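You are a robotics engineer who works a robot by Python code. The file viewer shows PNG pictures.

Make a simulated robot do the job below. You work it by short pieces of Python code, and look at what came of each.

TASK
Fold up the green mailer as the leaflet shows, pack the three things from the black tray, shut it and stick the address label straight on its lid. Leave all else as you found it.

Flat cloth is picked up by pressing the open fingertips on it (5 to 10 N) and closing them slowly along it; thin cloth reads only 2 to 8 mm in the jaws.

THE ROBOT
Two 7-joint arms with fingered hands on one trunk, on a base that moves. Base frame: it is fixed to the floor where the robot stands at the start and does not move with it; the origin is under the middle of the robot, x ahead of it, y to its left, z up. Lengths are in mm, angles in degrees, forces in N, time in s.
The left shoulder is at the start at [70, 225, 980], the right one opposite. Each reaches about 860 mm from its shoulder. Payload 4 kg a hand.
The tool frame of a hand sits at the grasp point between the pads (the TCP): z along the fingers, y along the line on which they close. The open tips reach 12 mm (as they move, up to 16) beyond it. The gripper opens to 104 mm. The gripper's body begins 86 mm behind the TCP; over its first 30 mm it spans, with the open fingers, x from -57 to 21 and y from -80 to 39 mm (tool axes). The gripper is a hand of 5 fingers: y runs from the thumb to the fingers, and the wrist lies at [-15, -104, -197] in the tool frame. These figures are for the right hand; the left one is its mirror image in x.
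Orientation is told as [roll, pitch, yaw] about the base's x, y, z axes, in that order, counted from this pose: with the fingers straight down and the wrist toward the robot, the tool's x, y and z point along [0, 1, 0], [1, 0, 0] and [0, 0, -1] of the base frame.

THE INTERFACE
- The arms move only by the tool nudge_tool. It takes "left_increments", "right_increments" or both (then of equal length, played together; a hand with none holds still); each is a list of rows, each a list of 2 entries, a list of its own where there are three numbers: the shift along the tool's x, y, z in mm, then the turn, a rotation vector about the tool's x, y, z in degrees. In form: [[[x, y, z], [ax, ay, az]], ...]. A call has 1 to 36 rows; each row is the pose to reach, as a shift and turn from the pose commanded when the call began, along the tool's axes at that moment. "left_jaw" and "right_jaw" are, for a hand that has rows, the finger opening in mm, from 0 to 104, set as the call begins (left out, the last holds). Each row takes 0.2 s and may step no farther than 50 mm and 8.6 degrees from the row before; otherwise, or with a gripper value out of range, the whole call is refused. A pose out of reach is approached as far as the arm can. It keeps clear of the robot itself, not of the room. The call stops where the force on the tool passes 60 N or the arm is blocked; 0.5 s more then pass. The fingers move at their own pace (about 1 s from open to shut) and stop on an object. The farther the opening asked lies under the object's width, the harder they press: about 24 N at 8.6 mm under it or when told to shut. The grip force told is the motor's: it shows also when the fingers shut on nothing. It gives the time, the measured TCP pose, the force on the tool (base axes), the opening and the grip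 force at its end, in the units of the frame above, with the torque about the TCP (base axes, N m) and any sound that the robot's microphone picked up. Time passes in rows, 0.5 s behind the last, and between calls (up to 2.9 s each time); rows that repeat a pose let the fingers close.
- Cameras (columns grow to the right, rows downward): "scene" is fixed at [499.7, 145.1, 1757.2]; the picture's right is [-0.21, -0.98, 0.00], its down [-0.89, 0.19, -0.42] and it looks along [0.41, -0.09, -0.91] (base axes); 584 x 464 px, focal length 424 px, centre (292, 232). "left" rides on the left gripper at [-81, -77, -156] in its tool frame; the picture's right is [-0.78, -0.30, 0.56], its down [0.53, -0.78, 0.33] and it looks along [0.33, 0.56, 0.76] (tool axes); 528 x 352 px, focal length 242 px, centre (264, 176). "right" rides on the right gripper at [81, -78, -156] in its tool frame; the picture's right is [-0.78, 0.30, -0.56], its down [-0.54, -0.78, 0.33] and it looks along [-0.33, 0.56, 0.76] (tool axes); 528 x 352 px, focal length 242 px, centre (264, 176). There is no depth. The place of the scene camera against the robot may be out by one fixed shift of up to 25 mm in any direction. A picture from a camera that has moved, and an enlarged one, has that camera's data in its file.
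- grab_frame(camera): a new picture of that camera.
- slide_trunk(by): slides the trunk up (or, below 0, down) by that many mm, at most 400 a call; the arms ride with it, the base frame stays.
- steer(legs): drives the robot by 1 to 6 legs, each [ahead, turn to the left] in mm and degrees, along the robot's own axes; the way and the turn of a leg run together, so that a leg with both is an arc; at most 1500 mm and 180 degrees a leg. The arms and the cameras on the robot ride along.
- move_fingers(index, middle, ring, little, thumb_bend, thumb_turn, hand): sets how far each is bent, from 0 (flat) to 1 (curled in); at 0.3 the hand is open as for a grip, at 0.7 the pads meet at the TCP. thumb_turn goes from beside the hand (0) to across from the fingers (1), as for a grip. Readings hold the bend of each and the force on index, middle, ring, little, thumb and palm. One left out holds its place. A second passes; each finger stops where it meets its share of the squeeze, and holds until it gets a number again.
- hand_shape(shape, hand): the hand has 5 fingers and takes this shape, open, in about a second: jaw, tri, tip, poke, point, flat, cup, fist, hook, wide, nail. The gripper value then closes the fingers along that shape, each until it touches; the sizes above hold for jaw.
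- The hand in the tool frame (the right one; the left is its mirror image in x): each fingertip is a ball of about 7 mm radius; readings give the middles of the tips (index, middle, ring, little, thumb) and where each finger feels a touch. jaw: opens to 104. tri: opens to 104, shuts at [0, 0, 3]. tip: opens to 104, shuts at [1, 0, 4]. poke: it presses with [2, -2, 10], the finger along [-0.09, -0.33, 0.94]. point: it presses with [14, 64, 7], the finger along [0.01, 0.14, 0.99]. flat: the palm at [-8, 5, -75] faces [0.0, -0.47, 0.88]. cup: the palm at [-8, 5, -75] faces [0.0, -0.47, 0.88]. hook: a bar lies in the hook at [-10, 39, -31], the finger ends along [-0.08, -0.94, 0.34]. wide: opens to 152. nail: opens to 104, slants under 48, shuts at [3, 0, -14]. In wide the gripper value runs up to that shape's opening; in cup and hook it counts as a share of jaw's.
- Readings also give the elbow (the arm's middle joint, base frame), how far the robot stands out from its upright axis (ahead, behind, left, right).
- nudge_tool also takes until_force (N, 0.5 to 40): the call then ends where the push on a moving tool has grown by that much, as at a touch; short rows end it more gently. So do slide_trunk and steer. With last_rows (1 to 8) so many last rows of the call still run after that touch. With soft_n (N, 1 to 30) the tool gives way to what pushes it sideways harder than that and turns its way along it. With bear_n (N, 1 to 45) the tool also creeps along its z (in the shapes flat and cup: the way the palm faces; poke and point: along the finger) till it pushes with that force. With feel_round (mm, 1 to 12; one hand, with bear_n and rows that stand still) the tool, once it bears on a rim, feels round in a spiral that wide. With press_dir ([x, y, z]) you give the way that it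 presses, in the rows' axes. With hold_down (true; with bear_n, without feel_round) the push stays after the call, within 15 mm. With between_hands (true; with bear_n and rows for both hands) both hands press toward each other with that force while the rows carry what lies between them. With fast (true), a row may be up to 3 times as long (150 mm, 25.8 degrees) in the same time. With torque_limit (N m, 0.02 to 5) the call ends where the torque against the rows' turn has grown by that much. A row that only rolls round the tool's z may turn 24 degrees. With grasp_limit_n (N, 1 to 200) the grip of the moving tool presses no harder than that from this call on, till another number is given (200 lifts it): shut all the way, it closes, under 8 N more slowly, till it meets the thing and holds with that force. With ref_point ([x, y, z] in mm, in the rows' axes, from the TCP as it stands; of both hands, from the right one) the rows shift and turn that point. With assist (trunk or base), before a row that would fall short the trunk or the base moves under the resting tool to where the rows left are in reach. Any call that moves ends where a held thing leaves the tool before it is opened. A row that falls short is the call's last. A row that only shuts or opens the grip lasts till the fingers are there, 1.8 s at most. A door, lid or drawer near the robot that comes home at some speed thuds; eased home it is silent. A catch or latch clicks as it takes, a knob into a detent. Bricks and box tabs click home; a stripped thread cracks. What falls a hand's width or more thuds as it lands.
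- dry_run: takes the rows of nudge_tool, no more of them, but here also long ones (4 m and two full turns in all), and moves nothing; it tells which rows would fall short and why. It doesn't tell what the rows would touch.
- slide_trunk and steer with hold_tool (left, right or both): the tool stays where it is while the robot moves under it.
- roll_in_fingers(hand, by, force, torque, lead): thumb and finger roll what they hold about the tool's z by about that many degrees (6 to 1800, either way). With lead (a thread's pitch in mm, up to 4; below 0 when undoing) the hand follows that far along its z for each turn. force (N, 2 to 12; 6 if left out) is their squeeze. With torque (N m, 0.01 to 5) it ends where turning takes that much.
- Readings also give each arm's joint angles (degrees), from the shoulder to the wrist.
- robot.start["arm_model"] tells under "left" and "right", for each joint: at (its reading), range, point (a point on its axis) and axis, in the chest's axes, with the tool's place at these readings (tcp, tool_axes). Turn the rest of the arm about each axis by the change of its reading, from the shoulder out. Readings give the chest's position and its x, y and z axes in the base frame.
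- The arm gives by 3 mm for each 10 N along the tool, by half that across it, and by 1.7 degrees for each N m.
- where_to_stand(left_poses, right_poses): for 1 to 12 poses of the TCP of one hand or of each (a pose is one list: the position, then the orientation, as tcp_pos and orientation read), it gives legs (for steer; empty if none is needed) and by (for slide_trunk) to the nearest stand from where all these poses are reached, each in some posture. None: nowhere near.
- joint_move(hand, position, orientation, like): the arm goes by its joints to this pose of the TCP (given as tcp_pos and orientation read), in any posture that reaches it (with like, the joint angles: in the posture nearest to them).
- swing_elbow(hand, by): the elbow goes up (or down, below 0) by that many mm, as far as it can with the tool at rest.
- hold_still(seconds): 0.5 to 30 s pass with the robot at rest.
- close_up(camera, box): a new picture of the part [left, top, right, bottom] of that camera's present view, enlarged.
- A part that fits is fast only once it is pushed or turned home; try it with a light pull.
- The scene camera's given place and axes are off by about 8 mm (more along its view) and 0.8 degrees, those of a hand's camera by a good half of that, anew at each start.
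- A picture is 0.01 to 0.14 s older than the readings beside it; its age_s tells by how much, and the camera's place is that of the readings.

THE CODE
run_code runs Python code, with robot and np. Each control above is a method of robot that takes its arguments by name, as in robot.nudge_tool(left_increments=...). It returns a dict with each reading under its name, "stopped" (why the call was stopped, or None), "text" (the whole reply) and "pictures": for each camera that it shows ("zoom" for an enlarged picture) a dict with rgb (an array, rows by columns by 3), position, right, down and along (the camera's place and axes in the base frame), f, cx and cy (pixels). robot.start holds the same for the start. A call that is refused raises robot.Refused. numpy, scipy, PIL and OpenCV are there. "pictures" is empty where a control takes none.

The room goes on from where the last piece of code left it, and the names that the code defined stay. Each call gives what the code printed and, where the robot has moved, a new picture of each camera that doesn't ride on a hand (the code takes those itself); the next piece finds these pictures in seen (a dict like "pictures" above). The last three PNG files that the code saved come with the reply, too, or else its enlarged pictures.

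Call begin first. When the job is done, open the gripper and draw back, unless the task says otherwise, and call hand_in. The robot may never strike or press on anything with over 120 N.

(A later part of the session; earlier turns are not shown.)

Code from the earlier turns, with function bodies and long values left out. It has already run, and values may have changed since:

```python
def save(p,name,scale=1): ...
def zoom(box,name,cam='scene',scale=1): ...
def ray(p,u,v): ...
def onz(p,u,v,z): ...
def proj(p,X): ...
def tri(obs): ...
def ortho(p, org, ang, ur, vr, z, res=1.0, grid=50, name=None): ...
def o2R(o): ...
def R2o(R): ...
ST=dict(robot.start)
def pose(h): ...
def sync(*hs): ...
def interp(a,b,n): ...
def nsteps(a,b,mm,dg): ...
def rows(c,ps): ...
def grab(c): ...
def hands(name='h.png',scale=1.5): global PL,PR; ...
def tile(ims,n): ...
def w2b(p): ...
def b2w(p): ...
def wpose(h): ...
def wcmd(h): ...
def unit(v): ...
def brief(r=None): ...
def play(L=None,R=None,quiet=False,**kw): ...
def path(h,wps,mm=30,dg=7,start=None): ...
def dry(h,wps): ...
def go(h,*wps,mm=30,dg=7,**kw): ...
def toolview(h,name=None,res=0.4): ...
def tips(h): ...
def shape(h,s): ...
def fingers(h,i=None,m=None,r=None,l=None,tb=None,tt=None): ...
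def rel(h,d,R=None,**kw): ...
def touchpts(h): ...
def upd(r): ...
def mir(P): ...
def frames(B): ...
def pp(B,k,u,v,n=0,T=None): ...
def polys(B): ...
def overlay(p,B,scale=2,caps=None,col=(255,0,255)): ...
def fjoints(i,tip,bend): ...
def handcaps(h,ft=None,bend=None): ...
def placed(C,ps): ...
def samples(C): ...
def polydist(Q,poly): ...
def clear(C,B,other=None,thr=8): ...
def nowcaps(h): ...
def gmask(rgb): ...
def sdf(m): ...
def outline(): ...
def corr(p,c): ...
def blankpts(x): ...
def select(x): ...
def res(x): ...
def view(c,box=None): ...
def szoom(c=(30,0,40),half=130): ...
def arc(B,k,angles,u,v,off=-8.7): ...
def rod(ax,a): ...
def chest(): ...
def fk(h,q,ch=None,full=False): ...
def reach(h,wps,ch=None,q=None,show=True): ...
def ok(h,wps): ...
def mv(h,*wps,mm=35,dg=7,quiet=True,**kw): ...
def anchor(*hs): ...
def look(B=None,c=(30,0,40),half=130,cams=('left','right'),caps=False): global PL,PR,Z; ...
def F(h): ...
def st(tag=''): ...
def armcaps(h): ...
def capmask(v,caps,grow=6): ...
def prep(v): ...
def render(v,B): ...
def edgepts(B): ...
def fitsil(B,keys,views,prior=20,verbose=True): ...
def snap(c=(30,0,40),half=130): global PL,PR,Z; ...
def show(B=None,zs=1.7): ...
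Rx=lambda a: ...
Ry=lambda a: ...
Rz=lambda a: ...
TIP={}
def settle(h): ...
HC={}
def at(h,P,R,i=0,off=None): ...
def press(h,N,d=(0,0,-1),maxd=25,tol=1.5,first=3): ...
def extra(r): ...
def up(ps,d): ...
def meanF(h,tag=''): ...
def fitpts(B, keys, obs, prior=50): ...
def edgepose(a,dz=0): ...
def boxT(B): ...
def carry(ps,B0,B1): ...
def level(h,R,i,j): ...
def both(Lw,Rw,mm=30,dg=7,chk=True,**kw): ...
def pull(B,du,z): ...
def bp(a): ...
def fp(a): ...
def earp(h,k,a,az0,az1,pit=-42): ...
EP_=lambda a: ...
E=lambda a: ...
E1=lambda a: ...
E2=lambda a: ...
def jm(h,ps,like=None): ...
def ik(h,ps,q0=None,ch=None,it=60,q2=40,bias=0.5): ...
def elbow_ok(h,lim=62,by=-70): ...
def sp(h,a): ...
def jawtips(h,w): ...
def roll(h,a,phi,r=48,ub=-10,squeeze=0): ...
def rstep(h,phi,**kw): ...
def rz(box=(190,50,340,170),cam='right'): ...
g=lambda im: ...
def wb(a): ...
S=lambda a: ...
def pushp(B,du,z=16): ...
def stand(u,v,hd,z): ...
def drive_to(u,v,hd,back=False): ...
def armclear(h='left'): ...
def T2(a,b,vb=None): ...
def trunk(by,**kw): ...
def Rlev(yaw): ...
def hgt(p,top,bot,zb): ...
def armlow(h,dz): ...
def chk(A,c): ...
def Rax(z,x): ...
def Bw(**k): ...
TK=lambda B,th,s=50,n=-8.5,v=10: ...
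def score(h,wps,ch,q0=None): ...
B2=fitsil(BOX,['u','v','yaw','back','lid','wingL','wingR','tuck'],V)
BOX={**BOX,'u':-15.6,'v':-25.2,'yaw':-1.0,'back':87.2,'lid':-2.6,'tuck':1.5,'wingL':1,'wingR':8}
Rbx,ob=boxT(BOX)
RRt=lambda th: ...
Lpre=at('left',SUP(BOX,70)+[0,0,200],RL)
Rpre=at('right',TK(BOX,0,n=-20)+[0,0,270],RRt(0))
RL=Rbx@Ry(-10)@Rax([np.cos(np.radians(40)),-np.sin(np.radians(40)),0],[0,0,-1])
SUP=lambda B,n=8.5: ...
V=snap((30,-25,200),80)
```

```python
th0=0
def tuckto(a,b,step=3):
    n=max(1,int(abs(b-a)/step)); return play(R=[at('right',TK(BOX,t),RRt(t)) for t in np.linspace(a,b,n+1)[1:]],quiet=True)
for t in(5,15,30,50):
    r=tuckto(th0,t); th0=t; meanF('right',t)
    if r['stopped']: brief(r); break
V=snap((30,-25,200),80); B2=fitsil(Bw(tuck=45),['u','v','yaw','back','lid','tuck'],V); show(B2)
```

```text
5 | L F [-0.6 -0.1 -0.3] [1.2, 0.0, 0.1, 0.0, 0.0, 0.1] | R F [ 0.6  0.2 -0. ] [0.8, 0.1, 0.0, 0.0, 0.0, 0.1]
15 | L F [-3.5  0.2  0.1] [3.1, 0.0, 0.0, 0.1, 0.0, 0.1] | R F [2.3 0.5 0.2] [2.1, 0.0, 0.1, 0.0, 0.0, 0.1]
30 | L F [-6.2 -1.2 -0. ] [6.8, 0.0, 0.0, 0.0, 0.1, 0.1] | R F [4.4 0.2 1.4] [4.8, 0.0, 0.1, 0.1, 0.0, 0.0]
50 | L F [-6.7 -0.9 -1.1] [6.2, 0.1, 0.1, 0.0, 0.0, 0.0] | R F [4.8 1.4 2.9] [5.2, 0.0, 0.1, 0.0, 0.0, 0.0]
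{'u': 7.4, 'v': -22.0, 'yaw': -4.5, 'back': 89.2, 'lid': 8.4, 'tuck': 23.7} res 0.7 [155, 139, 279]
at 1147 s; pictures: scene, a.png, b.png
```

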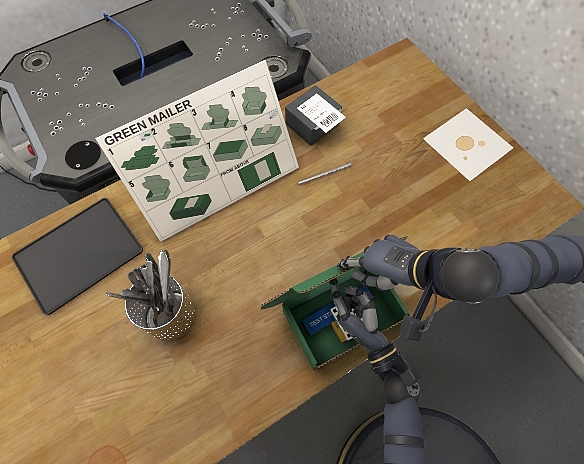

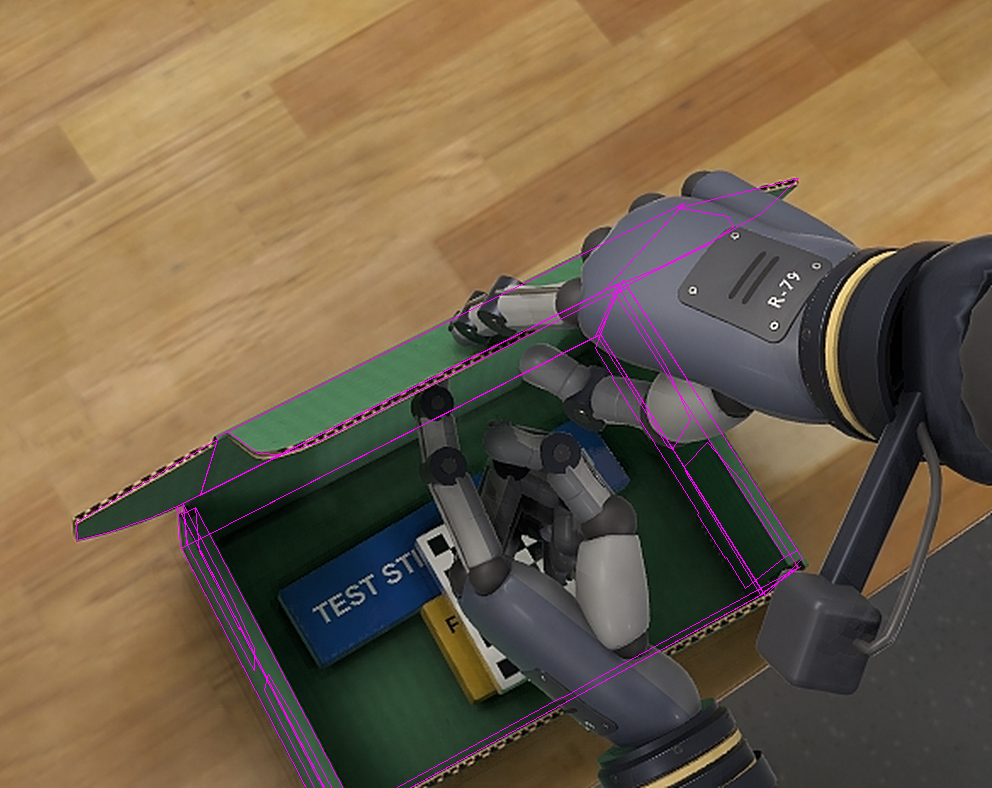

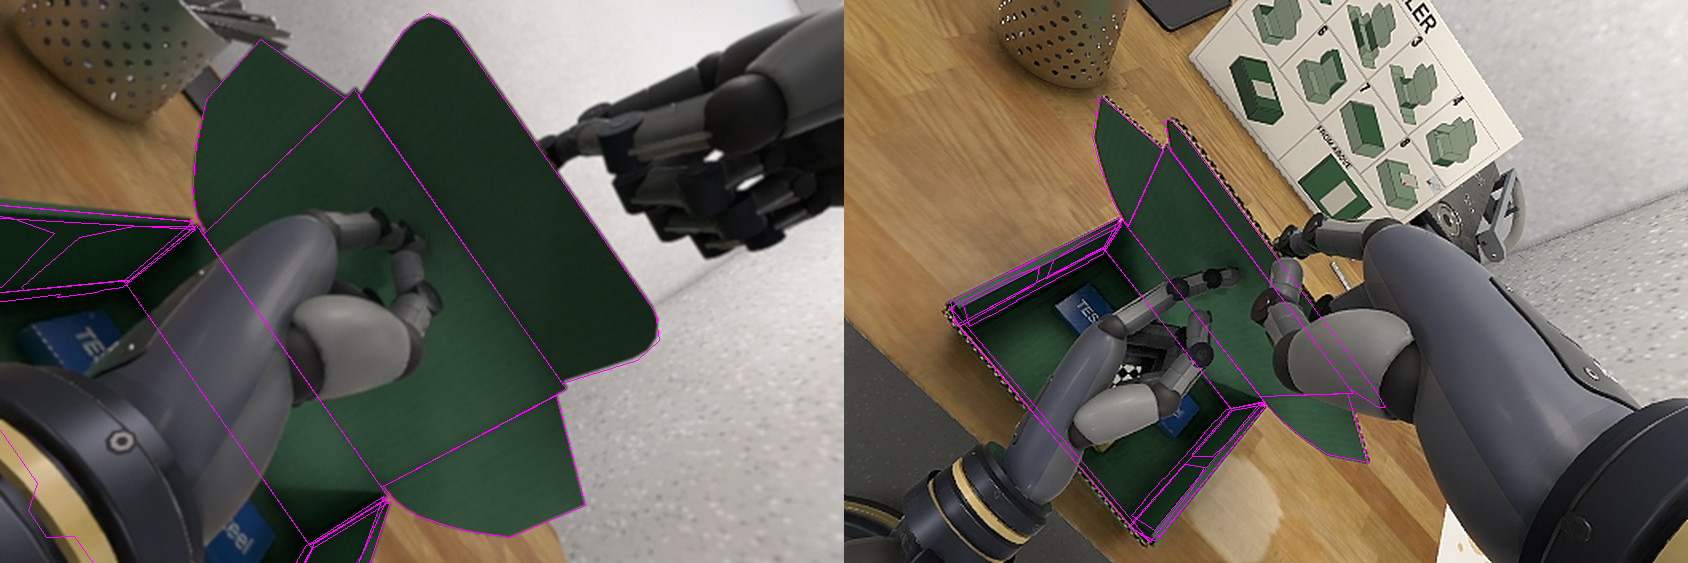

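```python
BOX=B2; Rbx,ob=boxT(BOX)
def inpanel(B,k,P): T=frames(B)[k]; return (np.asarray(P)-T[:3,3])@T[:3,:3]
print(inpanel(BOX,'tuck',tips('right')[0])-[288.6,0,0],inpanel(BOX,'lid',tips('left')[0])-[288.6,0,0])
pr,Rr_=wcmd('right'); print(inpanel(BOX,'tuck',pr+Rr_@TIP['right'][0])-[288.6,0,0]); RR=Rr_
vv=inpanel(BOX,'tuck',pr+Rr_@TIP['right'][0])[1]
def tuckto(a,b,step=3,s=50,n=-7.0):
    k=max(1,int(abs(b-a)/step)); return play(R=[at('right',TK(BOX,t,s,n,vv),RR) for t in np.linspace(a,b,k+1)[1:]],quiet=True)
s0=inpanel(BOX,'tuck',pr+Rr_@TIP['right'][0])[0]-288.6
th0=24
for t in(38,52,70):
    r=tuckto(th0,t,s=min(s0,51)); th0=t; meanF('right',t)
    if r['stopped']: brief(r); break
V=snap((30,-25,200),80); B2=fitsil(Bw(tuck=66),['u','v','yaw','back','lid','tuck'],V); show(B2)
```

```text
[46.25  7.43 -8.79] [-24.7    9.33   7.64]
[45.04  8.76 -6.98]
38 | L F [-6.8 -1.1 -2.4] [6.1, 0.0, 0.0, 0.0, 0.0, 0.1] | R F [4.7 1.1 3.3] [5.4, 0.0, 0.1, 0.1, 0.0, 0.0]
52 | L F [-6.5 -0.8 -1.8] [5.8, 0.0, 0.1, 0.0, 0.0, 0.1] | R F [4.7 0.8 3.2] [5.1, 0.0, 0.0, 0.0, 0.0, 0.0]
70 | L F [-5.9 -0.2 -1.9] [6.3, 0.0, 0.1, 0.1, 0.0, 0.0] | R F [4.6 0.4 3.7] [4.6, 0.1, 0.0, 0.1, 0.0, 0.0]
{'u': 8.4, 'v': -21.9, 'yaw': -4.7, 'back': 89.8, 'lid': 7.9, 'tuck': 66.9} res 0.55 [238, 140, 260]
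at 1155 s; pictures: scene, a.png, b.png
```

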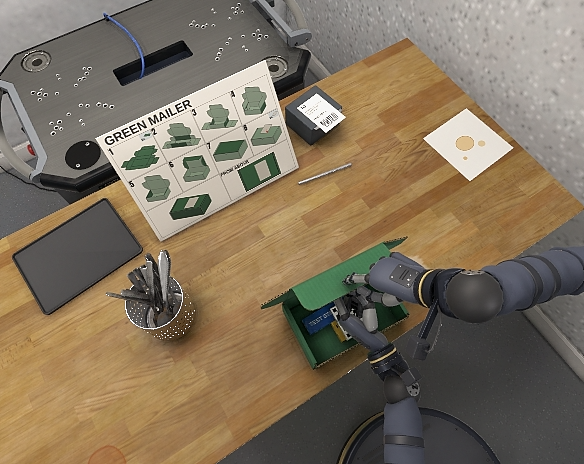

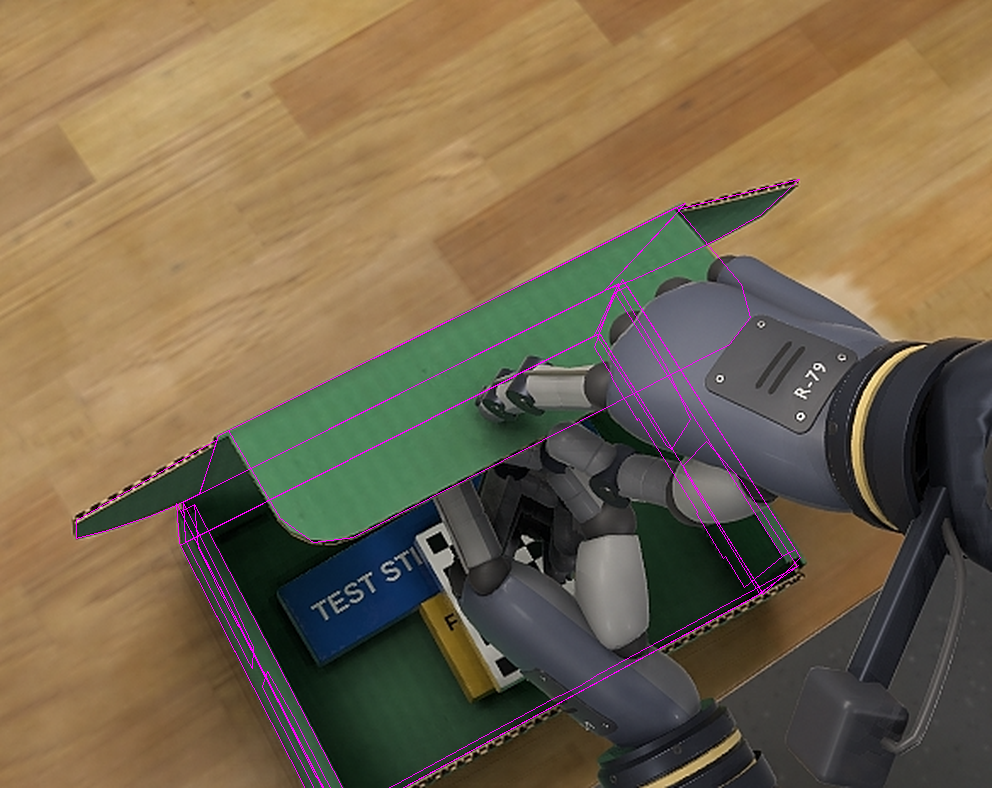

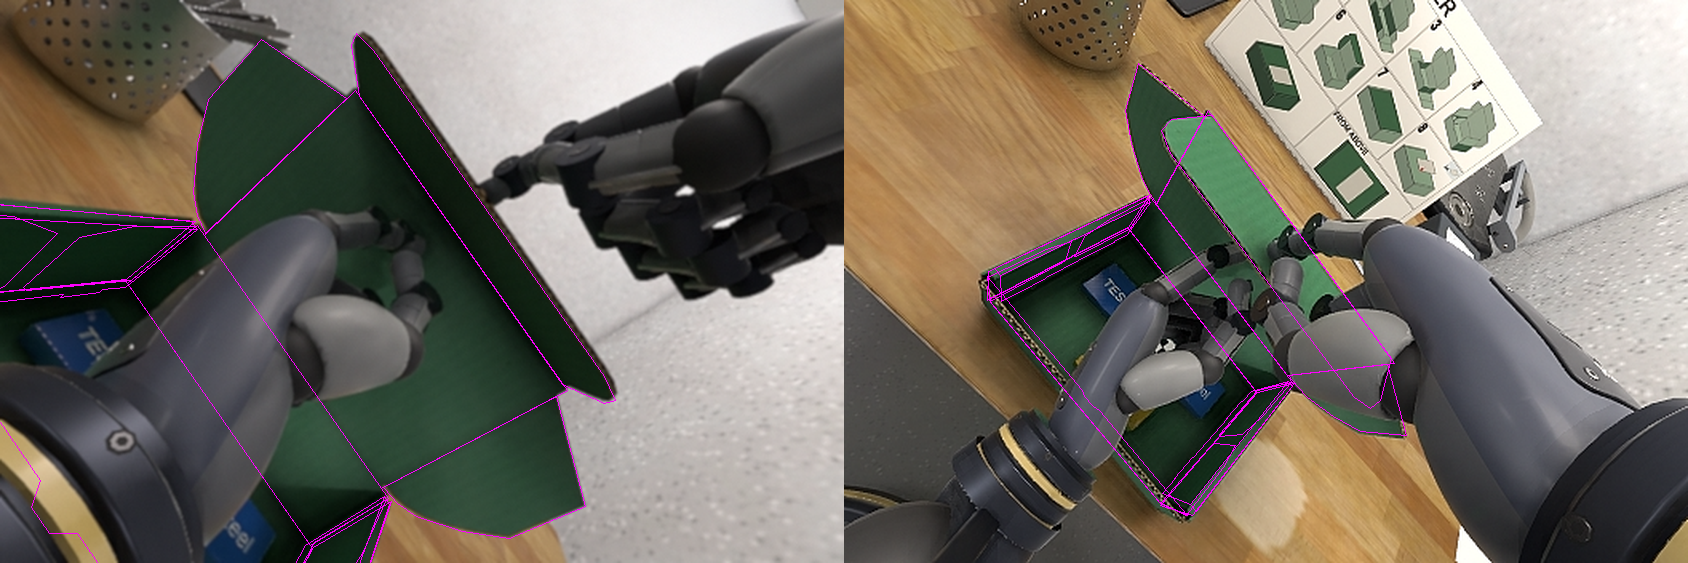

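```python
BOX=B2; Rbx,ob=boxT(BOX)
pl,Rl_=wcmd('left'); tipL=pl+Rl_@TIP['left'][0]
RL2=Ry(-6)@Rl_
print(clear(placed(HC['left'],at('left',tipL,RL2)),Bw(tuck=92),thr=25))
r=go('left',at('left',tipL,RL2),dg=1.5,quiet=True)
def tq():
    T=frames(BOX)['lid']; hp=pp(BOX,'lid',288.6,0); ax=T[:3,1]; P=tips('right')[0]; d=P-hp; d-=ax*(d@ax)
    q=(P-hp)@T[:3,:3]; ang=np.degrees(np.arctan2(q[2],q[0])+np.arcsin(8.5/np.hypot(q[0],q[2])))
    nrm=T[:3,:3]@np.array([np.sin(np.radians(ang)),0,-np.cos(np.radians(ang))]); f=F('right')
    return 'ang %.1f s %.0f Fn %.1f torque %.3f'%(ang,np.sqrt(d@d-72),f@nrm,f@nrm*np.sqrt(d@d-72)/1000)
for t in(82,93,88,83,78,73,68,63,58):
    r=tuckto(th0,t,s=47); th0=t; play(R=[wcmd('right')]*4,quiet=True); print(t,tq(),np.round(F('left'),1),ST['right_finger forces'][0])
    if r['stopped']: brief(r); break
    if t==93: V=snap((30,-25,200),80); B3=fitsil(Bw(tuck=90),['u','v','yaw','back','lid','tuck'],V); BOX=B3
V=snap((30,-25,200),80); B2=fitsil(Bw(tuck=66),['u','v','yaw','back','lid','tuck'],V); show(B2)
```

```text
[('front', 'palm', 18.6), ('lid', 'idx3', -4.4), ('tuck', 'th2', -0.5)]
82 ang 82.5 s 49 Fn 3.8 torque 0.186 [-3.5  0.1 -1.8] 3.6
93 ang 93.9 s 50 Fn 3.8 torque 0.192 [-2.   0.8 -0.9] 3.7
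{'u': 7.6, 'v': -22.3, 'yaw': -4.6, 'back': 89.0, 'lid': 7.8, 'tuck': 92.6} res 0.65 [241, 176, 243]
88 ang 88.7 s 48 Fn 2.7 torque 0.129 [-0. -0.  0.] 2.4
83 ang 86.3 s 51 Fn 2.1 torque 0.108 [-0.2  0.2  0.2] 2.1
78 ang 79.8 s 47 Fn 1.5 torque 0.070 [0.1 0.  0.1] 1.6
73 ang 74.1 s 48 Fn 1.2 torque 0.059 [ 0.1 -0.2  0. ] 1.2
68 ang 71.8 s 47 Fn 1.3 torque 0.060 [ 0.1 -0.   0.1] 1.3
63 ang 67.9 s 46 Fn 1.0 torque 0.045 [ 0.2 -0.1  0.3] 0.7
58 ang 62.8 s 47 Fn 0.6 torque 0.026 [-0.1 -0.2 -0.1] 0.5
{'u': 8.3, 'v': -22.1, 'yaw': -4.7, 'back': 90.1, 'lid': 2.0, 'tuck': 73.4} res 0.52 [244, 140, 268]
at 1173 s; pictures: scene, a.png, b.png
```

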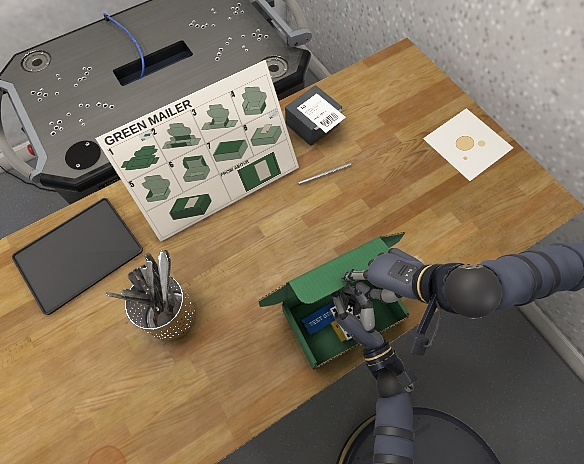

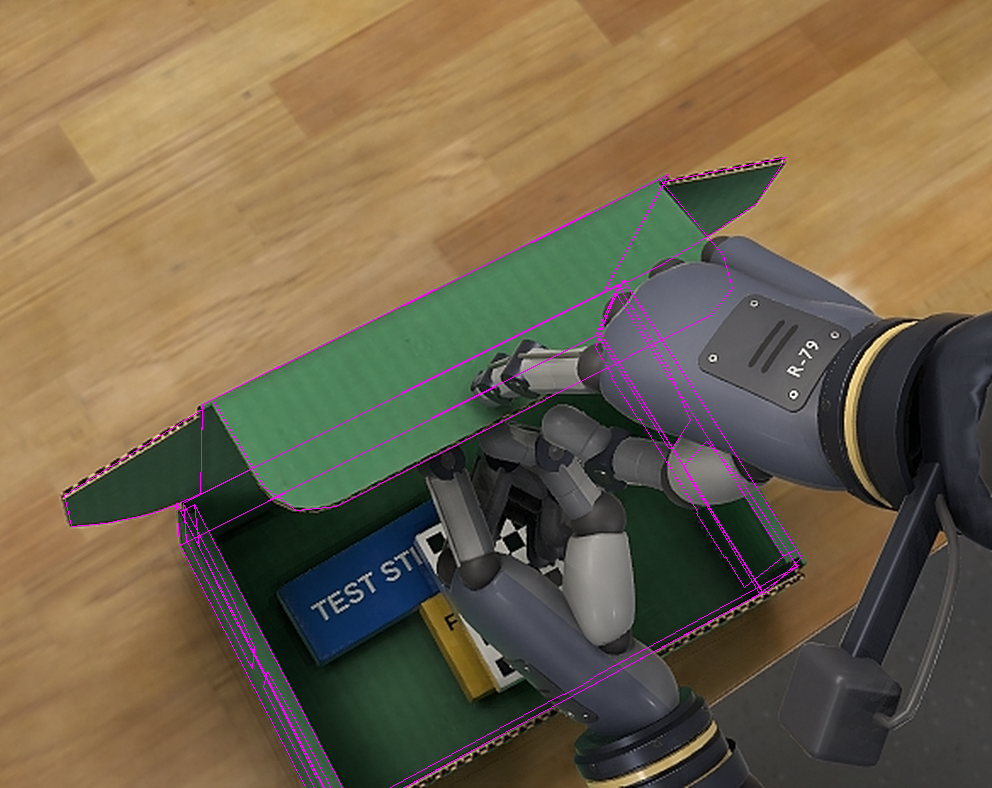

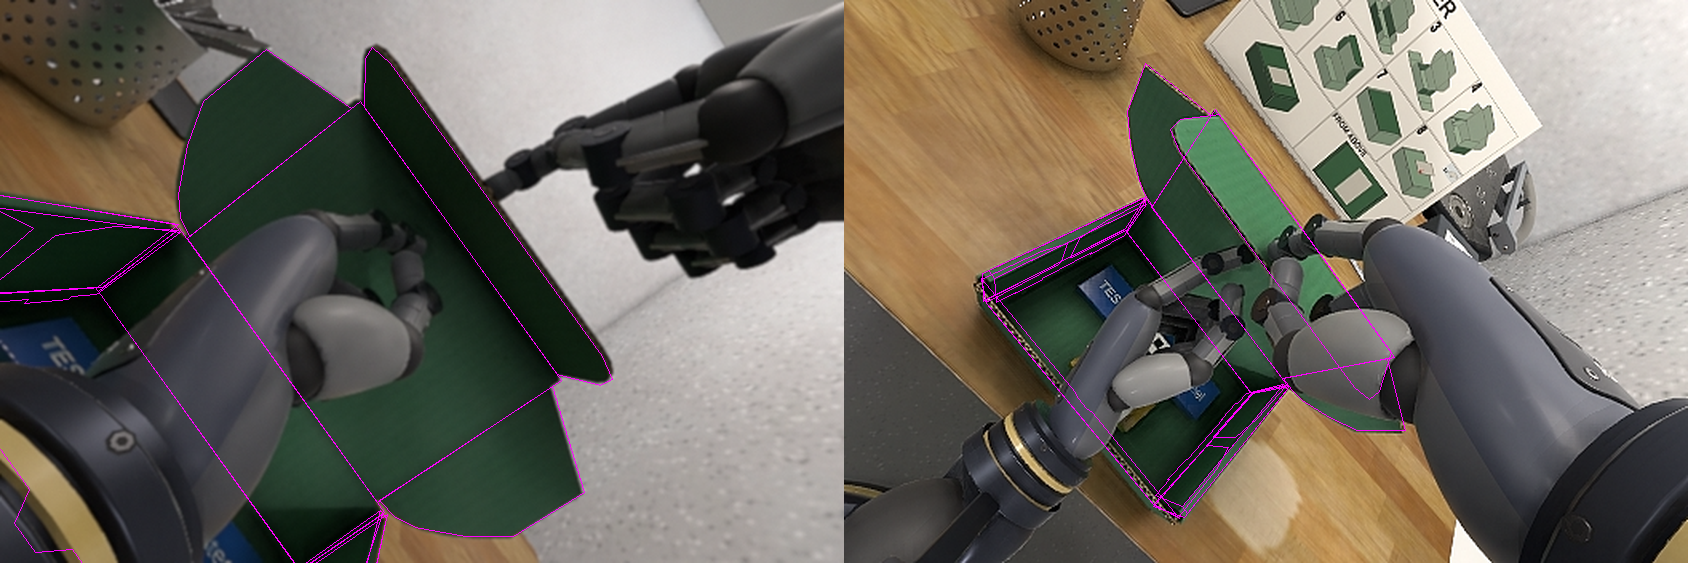

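```python
r=rel('right',[0,0,40],mm=10,quiet=True)
V=snap((30,-25,200),80); BOX=fitsil(Bw(tuck=70,lid=0),['u','v','yaw','back','lid','tuck','wingL','wingR'],V); Rbx,ob=boxT(BOX)
def WG(B,side,th,d=48,uf=238,n=-8.5):
    sg=1 if side=='L' else -1
    return pp({**B,'wing'+side:th},'wing'+side,uf,sg*(106.9+d),n)
CLn=nowcaps('left')
for pit,yaw in[(0,90),(-15,90),(-30,90),(-15,70),(-30,70),(-15,110)]:
    R=Rbx@o2R([0,pit,yaw]);out=[]
    for th in(8,30,60,95):
        c=clear(placed(HC['right'],at('right',WG(BOX,'R',th),R)),Bw(wingR=th),CLn,thr=8); out.append([x for x in c if not(x[0]=='wingR' and x[1]=='idx3' and x[2]>-0.3)])
    print(pit,yaw,out,score('right',[at('right',WG(BOX,'R',t),R) for t in(8,95)],chest(),ST['right_joint angles']))
print(clear(CLn,Bw(wingR=95),thr=20))
```

```text
{'u': 7.7, 'v': -22.1, 'yaw': -4.5, 'back': 88.2, 'lid': -0.9, 'tuck': 66.9, 'wingL': 2.3, 'wingR': 12.1} res 0.55 [243, 140, 275]
0 90 [[('wingR', 'idx2', -1.5)], [('wingR', 'idx2', -0.5)], [], []] [(0, 40, 6, 33), (0, 46, 6, 37)]
-15 90 [[('wingR', 'idx2', -0.8)], [], [], []] [(0, 38, 6, 31), (0, 46, 6, 36)]
-30 90 [[('wingR', 'idx2', -0.1)], [], [], []] [(0, 31, 6, 25), (0, 42, 6, 32)]
-15 70 [[('wingR', 'idx2', -3.7)], [('wingR', 'idx2', -0.5)], [], []] [(0, 54, 6, 39), (0, 52, 4, 40)]
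-30 70 [[('wingR', 'idx2', -4.3)], [], [], []] [(0, 55, 5, 36), (0, 58, 4, 38)]
-15 110 [[], [], [], []] [(20, 5, 4, 11), (0, 29, 6, 24)]
[('front', 'palm', 18.4)]
at 1174 s; pictures: scene, 1389_zoom.png
```

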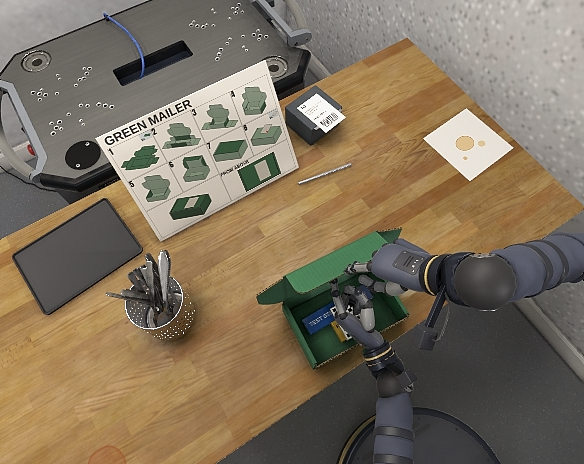

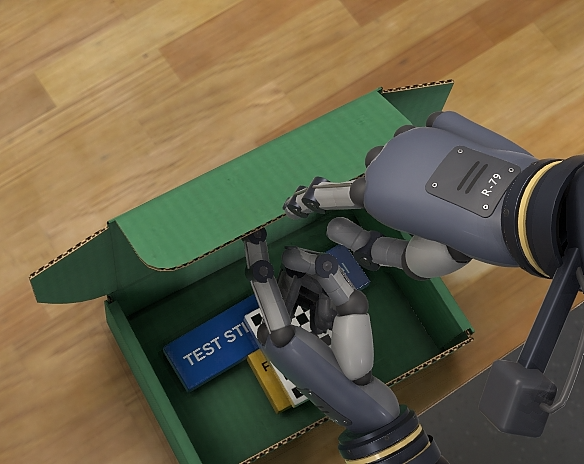

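```python
RW=Rbx@o2R([0,-20,88])
P0=WG(BOX,'R',10,n=-20)
r=mv('right',at('right',tips('right')[0]+[20,-120,20],Rbx@o2R([0,-5,55])),at('right',P0+[0,0,80],RW),at('right',P0,RW),mm=22)
r=go('left',at('left',pp(BOX,'lid',288.6-28,12,8.8),RL2),mm=4,quiet=True); meanF('left','sup')
def wingto(h,side,a,b,R,step=3,**k):
    n=max(1,int(abs(b-a)/step)); return play(**{h[0].upper():[at(h,WG(BOX,side,t,**k),R) for t in np.linspace(a,b,n+1)[1:]]},quiet=True)
r=go('right',at('right',WG(BOX,'R',10),RW),mm=4,quiet=True)
th0=10
for t in(30,50,75):
    r=wingto('right','R',th0,t,RW); th0=t; meanF('right',t)
    if r['stopped']: brief(r); break
V=snap((30,-25,170),85); B2=fitsil(Bw(wingR=72),['u','v','yaw','back','lid','tuck','wingR'],V); show(B2)
```

```text
sup | L F [-0.3 -0.  -0.2] [0.0, 0.1, 0.0, 0.0, 0.0, 0.0] | R F [0.  0.2 0.3] [0.0, 0.0, 0.0, 0.0, 0.0, 0.0]
30 | L F [-1.  -0.1  0.2] [0.7, 0.0, 0.0, 0.1, 0.0, 0.0] | R F [ 0.8 -0.9 -0.4] [1.0, 0.0, 0.0, 0.0, 0.0, 0.1]
50 | L F [-1.1  0.4  0.3] [1.4, 0.0, 0.0, 0.1, 0.1, 0.1] | R F [ 1.1 -0.6  0. ] [1.1, 0.0, 0.0, 0.0, 0.0, 0.1]
75 | L F [-1.2  0.5  0.2] [1.7, 0.0, 0.0, 0.0, 0.0, 0.0] | R F [ 1.  -1.1 -0.3] [1.6, 0.0, 0.0, 0.1, 0.0, 0.0]
{'u': -3.9, 'v': 5.2, 'yaw': -20.5, 'back': 86.8, 'lid': -4.5, 'tuck': 64.0, 'wingR': 24.4} res 0.68 [276, 114, 250]
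at 1190 s; pictures: scene, a.png, b.png
```

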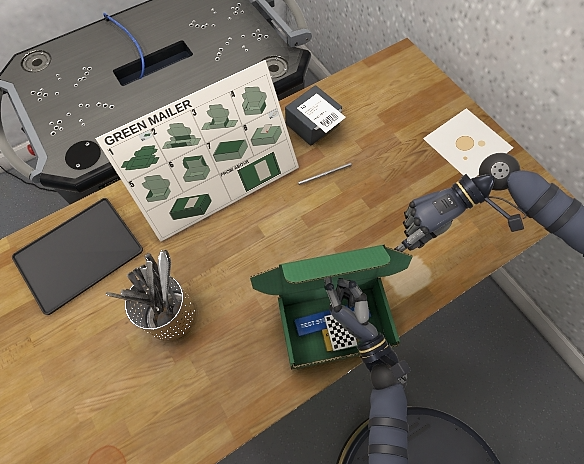

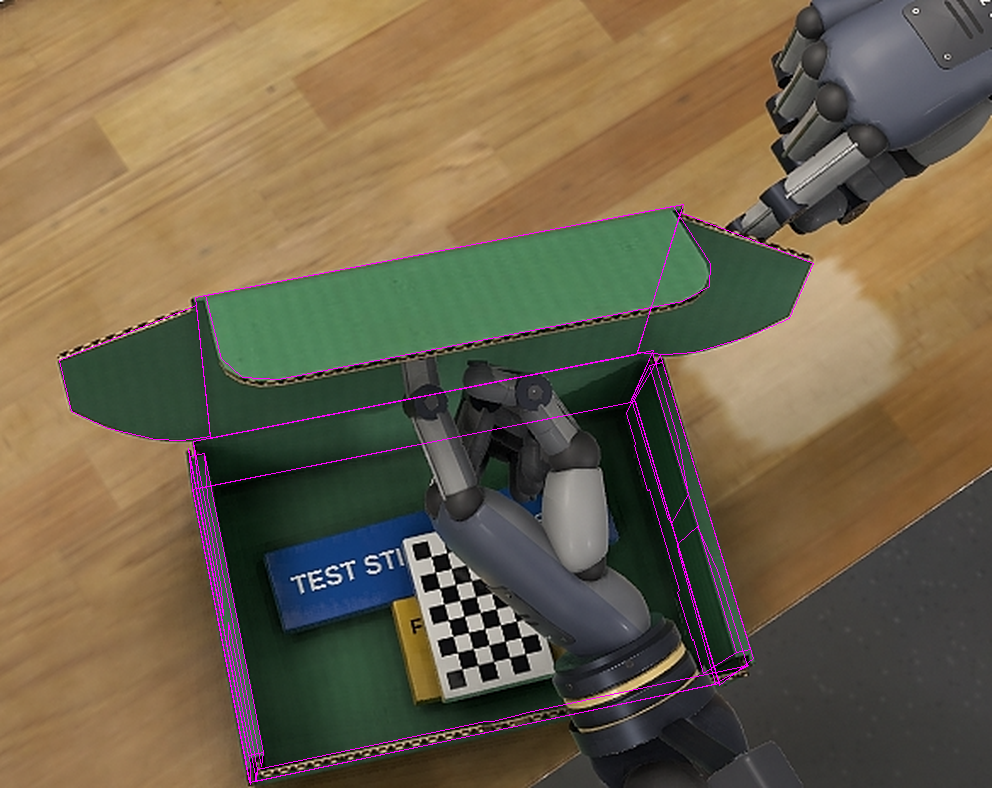

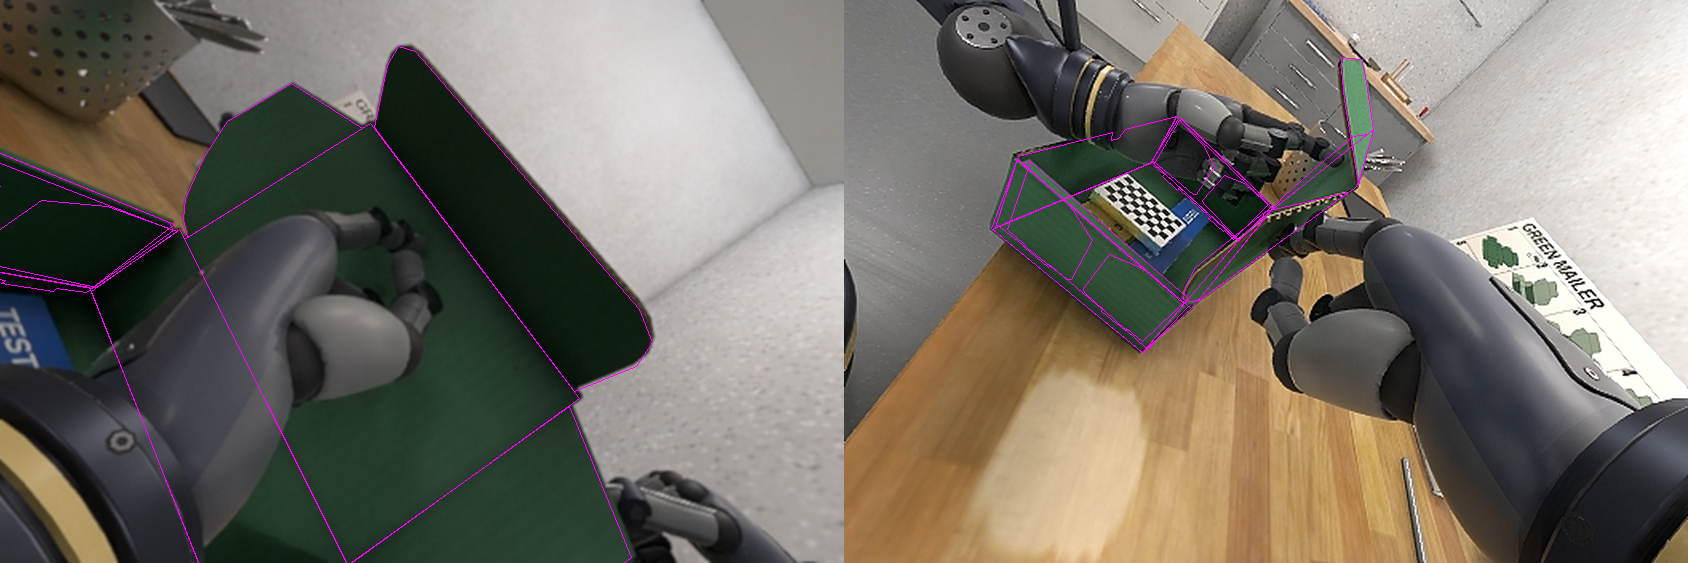

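```python
BOX=B2; Rbx,ob=boxT(BOX)
def pathclear(h,wps,B=None,other=None,thr=8):
    worst={}
    for ps in path(h,wps,15,6):
        for a,b,c in clear(placed(HC[h],ps),B or BOX,other,thr):
            if c<worst.get((a,b),99): worst[(a,b)]=c
    print(h,'path',sorted([(c,)+k for k,c in worst.items()])[:5]); return min(list(worst.values())+[99])
pr,Rr_=wcmd('right'); pl,Rl_=wcmd('left')
r=mv('right',(pr+[20,-10,0],Rr_),(pr+[25,-50,90],Rr_),mm=12)
wl=[(pl+[-40,5,0],Rl_),(pl+[-100,20,10],Rl_),(pl+[-130,80,60],Rl_)]
pathclear('left',wl)
r=mv('left',*wl,mm=15)
V=snap((0,0,110),90); BOX=fitsil(Bw(wingR=12),['u','v','yaw','back','lid','tuck','wingR','wingL'],V); Rbx,ob=boxT(BOX); show(BOX)
```

```text
left path [(-4.0, 'front', 'flange')]
{'u': -3.5, 'v': 5.2, 'yaw': -20.6, 'back': 84.9, 'lid': 0.4, 'tuck': 64.9, 'wingR': 18.1, 'wingL': 4.7} res 0.5 [306, 54, 551]
at 1196 s; pictures: scene, a.png, b.png
```

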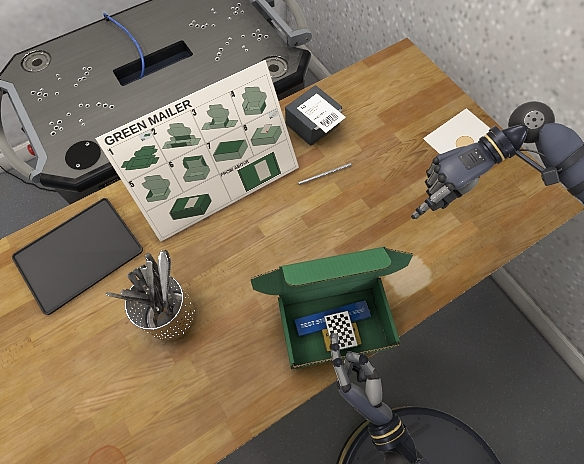

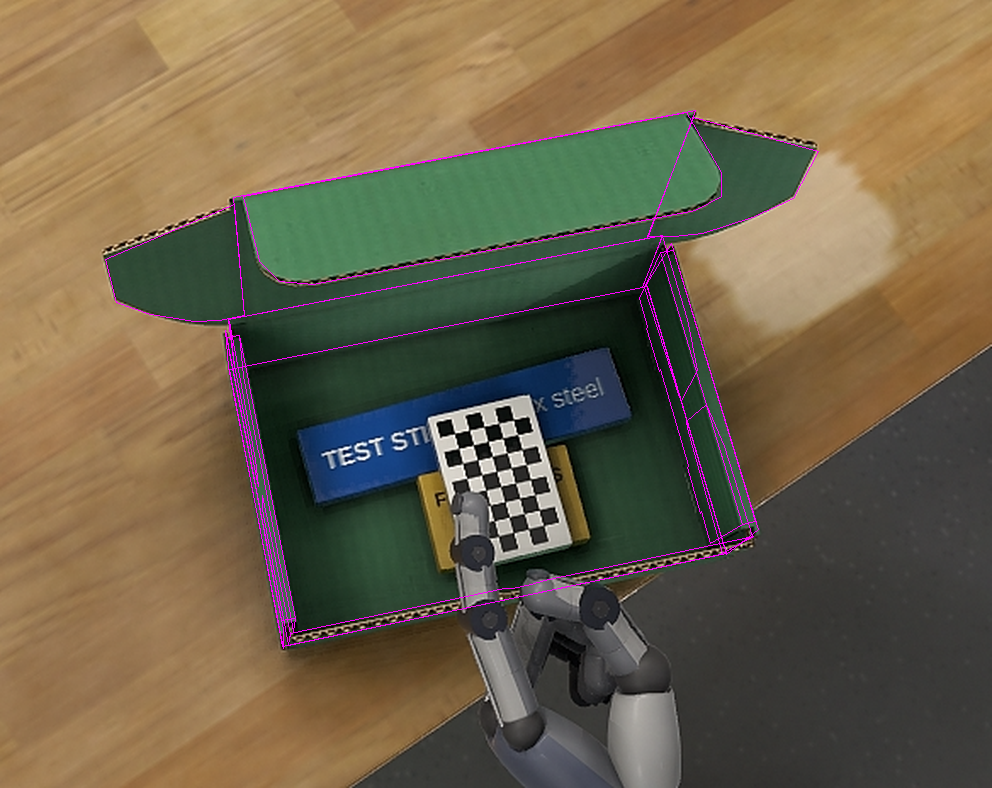

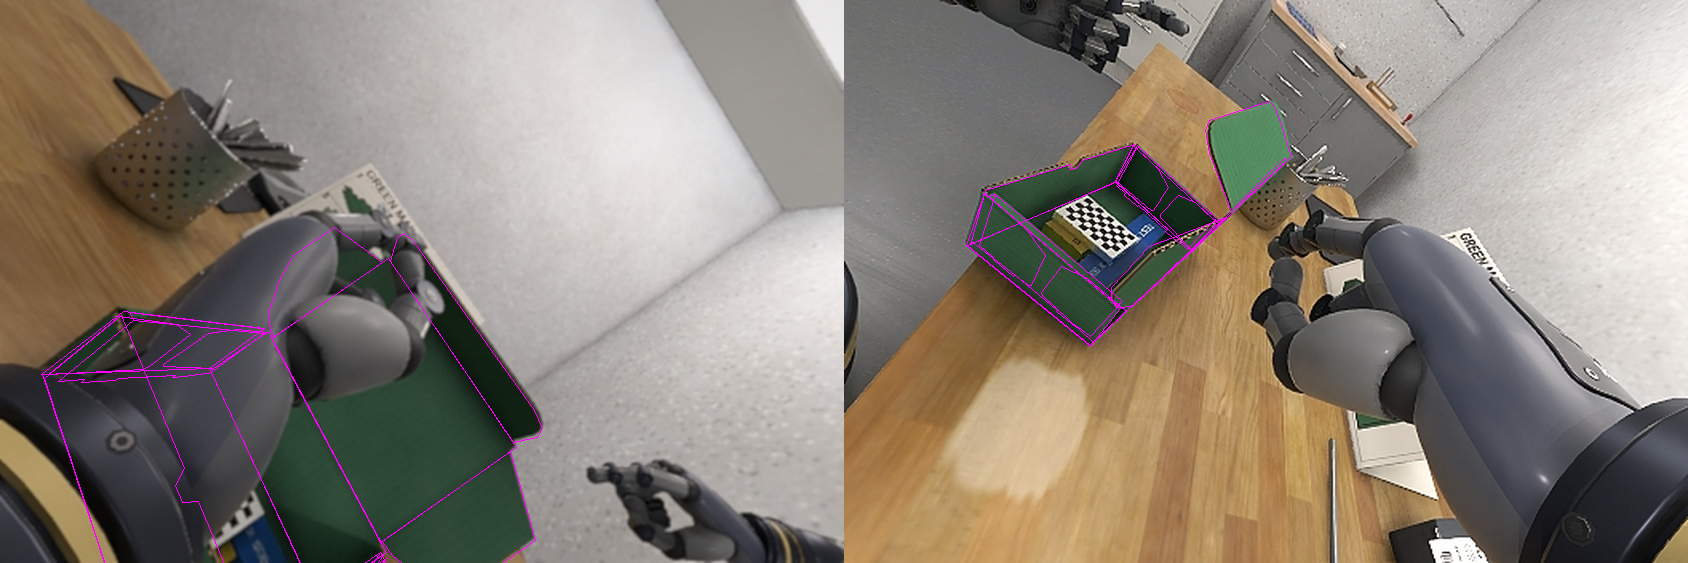

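```python
RLp=o2R([0,-30,-20]);RRp=o2R([0,-30,20])
wl=[at('left',[-110,130,230],o2R([-40,-25,10])),at('left',[-100,100,150],RLp),at('left',[-85,95,48],RLp)]
wr=[at('right',[0,-260,240],o2R([0,-25,50])),at('right',[-150,-170,160],RRp),at('right',[-135,-52,48],RRp)]
pathclear('left',wl);pathclear('right',wr,other=placed(HC['left'],wl[-1]))
r=mv('left',*wl,mm=25); r=mv('right',*wr,mm=25); brief()
r=both([at('left',[-80,93,48],RLp),at('left',[-72,90,48],RLp),at('left',[-52,88,48],RLp)],[at('right',[-112,-54,48],RRp),at('right',[-72,-68,48],RRp),at('right',[-52,-70,48],RRp)],mm=5)
meanF('right','pushed')
r=both([at('left',[-70,88,48],RLp),at('left',[-110,150,160],RLp)],[at('right',[-70,-70,48],RRp),at('right',[-110,-170,160],RRp)],mm=20)
V=snap((30,0,110),90); B2=fitsil(Bw(u=33,v=0,yaw=0),['u','v','yaw','back','lid','tuck','wingR','wingL'],V); show(B2)
```

```text
left path []
right path []
L p=[-132.8  125.8   15.2] o=[ -0.5 -30.  -19.7] F=[ 0.3  0.3 -0.5] ff=[0.1, 0.0, 0.1, 0.0, 0.0, 0.0] w=0.2 q=[-33  16  -9 114  22 -12 -14]
R p=[-181.5  -85.7   16.1] o=[  0.  -29.7  20. ] F=[0.4 0.7 0.4] ff=[0.0, 0.0, 0.0, 0.0, 0.0, 0.1] w=96.1 q=[-35   5 -22 114  -5 -13  -4]
pushed | L F [ 0.1  0.3 -0.1] [0.1, 0.0, 0.0, 0.1, 0.0, 0.0] | R F [-1.4 -0.1  0.4] [1.4, 0.0, 0.0, 0.0, 0.1, 0.0]
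{'u': 39.7, 'v': -4.1, 'yaw': -4.4, 'back': 85.3, 'lid': -0.9, 'tuck': 66.7, 'wingR': 14.4, 'wingL': 2.4} res 0.4 [335, 254, 251]
at 1213 s; pictures: scene, a.png, b.png
```

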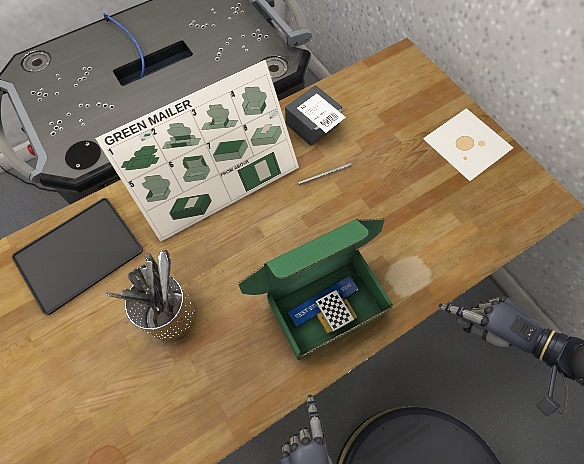

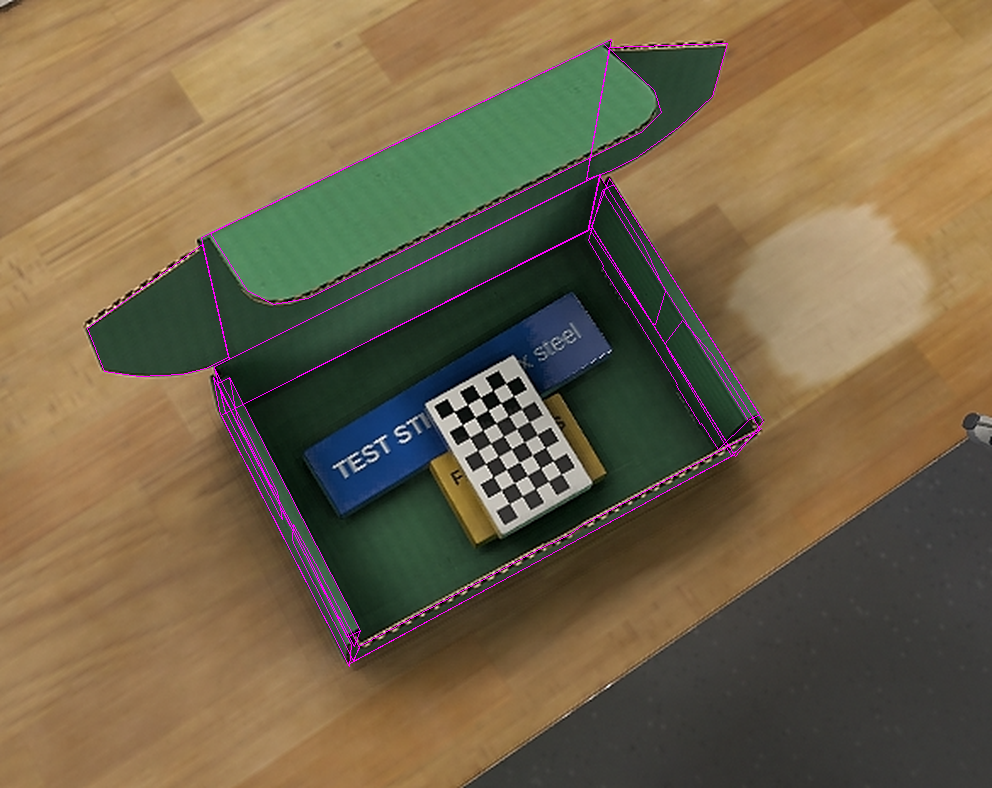

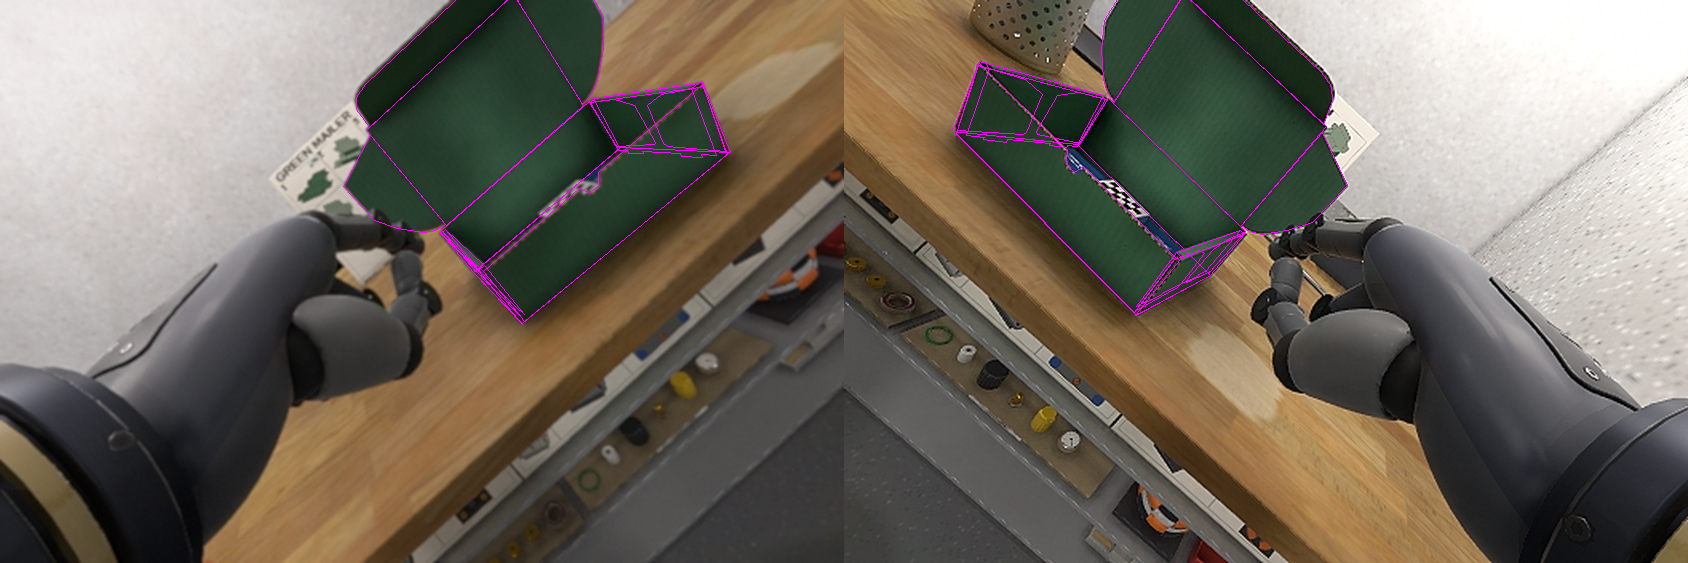

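```python
BOX=B2; Rbx,ob=boxT(BOX); print(ST['right_fingertips'],ST['right_gripper_width'])
settle('left');settle('right')
RLp=Rbx@o2R([0,-5,-30]); Ppin=ob+Rbx@[-30,-10,29+7.]
wl=[at('left',Ppin+[-40,20,110],RLp),at('left',Ppin+[0,0,70],RLp),at('left',Ppin+[0,0,9],RLp)]
pathclear('left',wl,thr=15)
RW=Rbx@o2R([0,-20,88]); P0=WG(BOX,'R',12,n=-20,d=50,uf=230)
wr=[at('right',[-20,-260,230],o2R([0,-25,55])),at('right',P0+[0,-40,75],RW),at('right',P0,RW)]
pathclear('right',wr,other=placed(HC['left'],wl[-1]),thr=15)
r=mv('right',*wr,mm=25); r=mv('left',*wl,mm=20); press('left',10); print(tips('left')[0])
V=snap((40,-20,120),90); show(BOX)
```

```text
[[12.5, 63.2, -0.3], [-11.1, -7.3, -57.2], [-24.8, -9.9, -61.6], [-36.9, -10.6, -66.9], [18.6, 31.2, -26.9]] 0.0
left path [(-3.6, 'front', 'mid2')]
right path [(12.9, 'wingR', 'idx2')]
press left 9.3 [0.1, 0.0, 0.0, 0.1, 9.6, 0.1]
[  7.99 -13.41  57.94]
at 1228 s; pictures: scene, a.png, b.png
```

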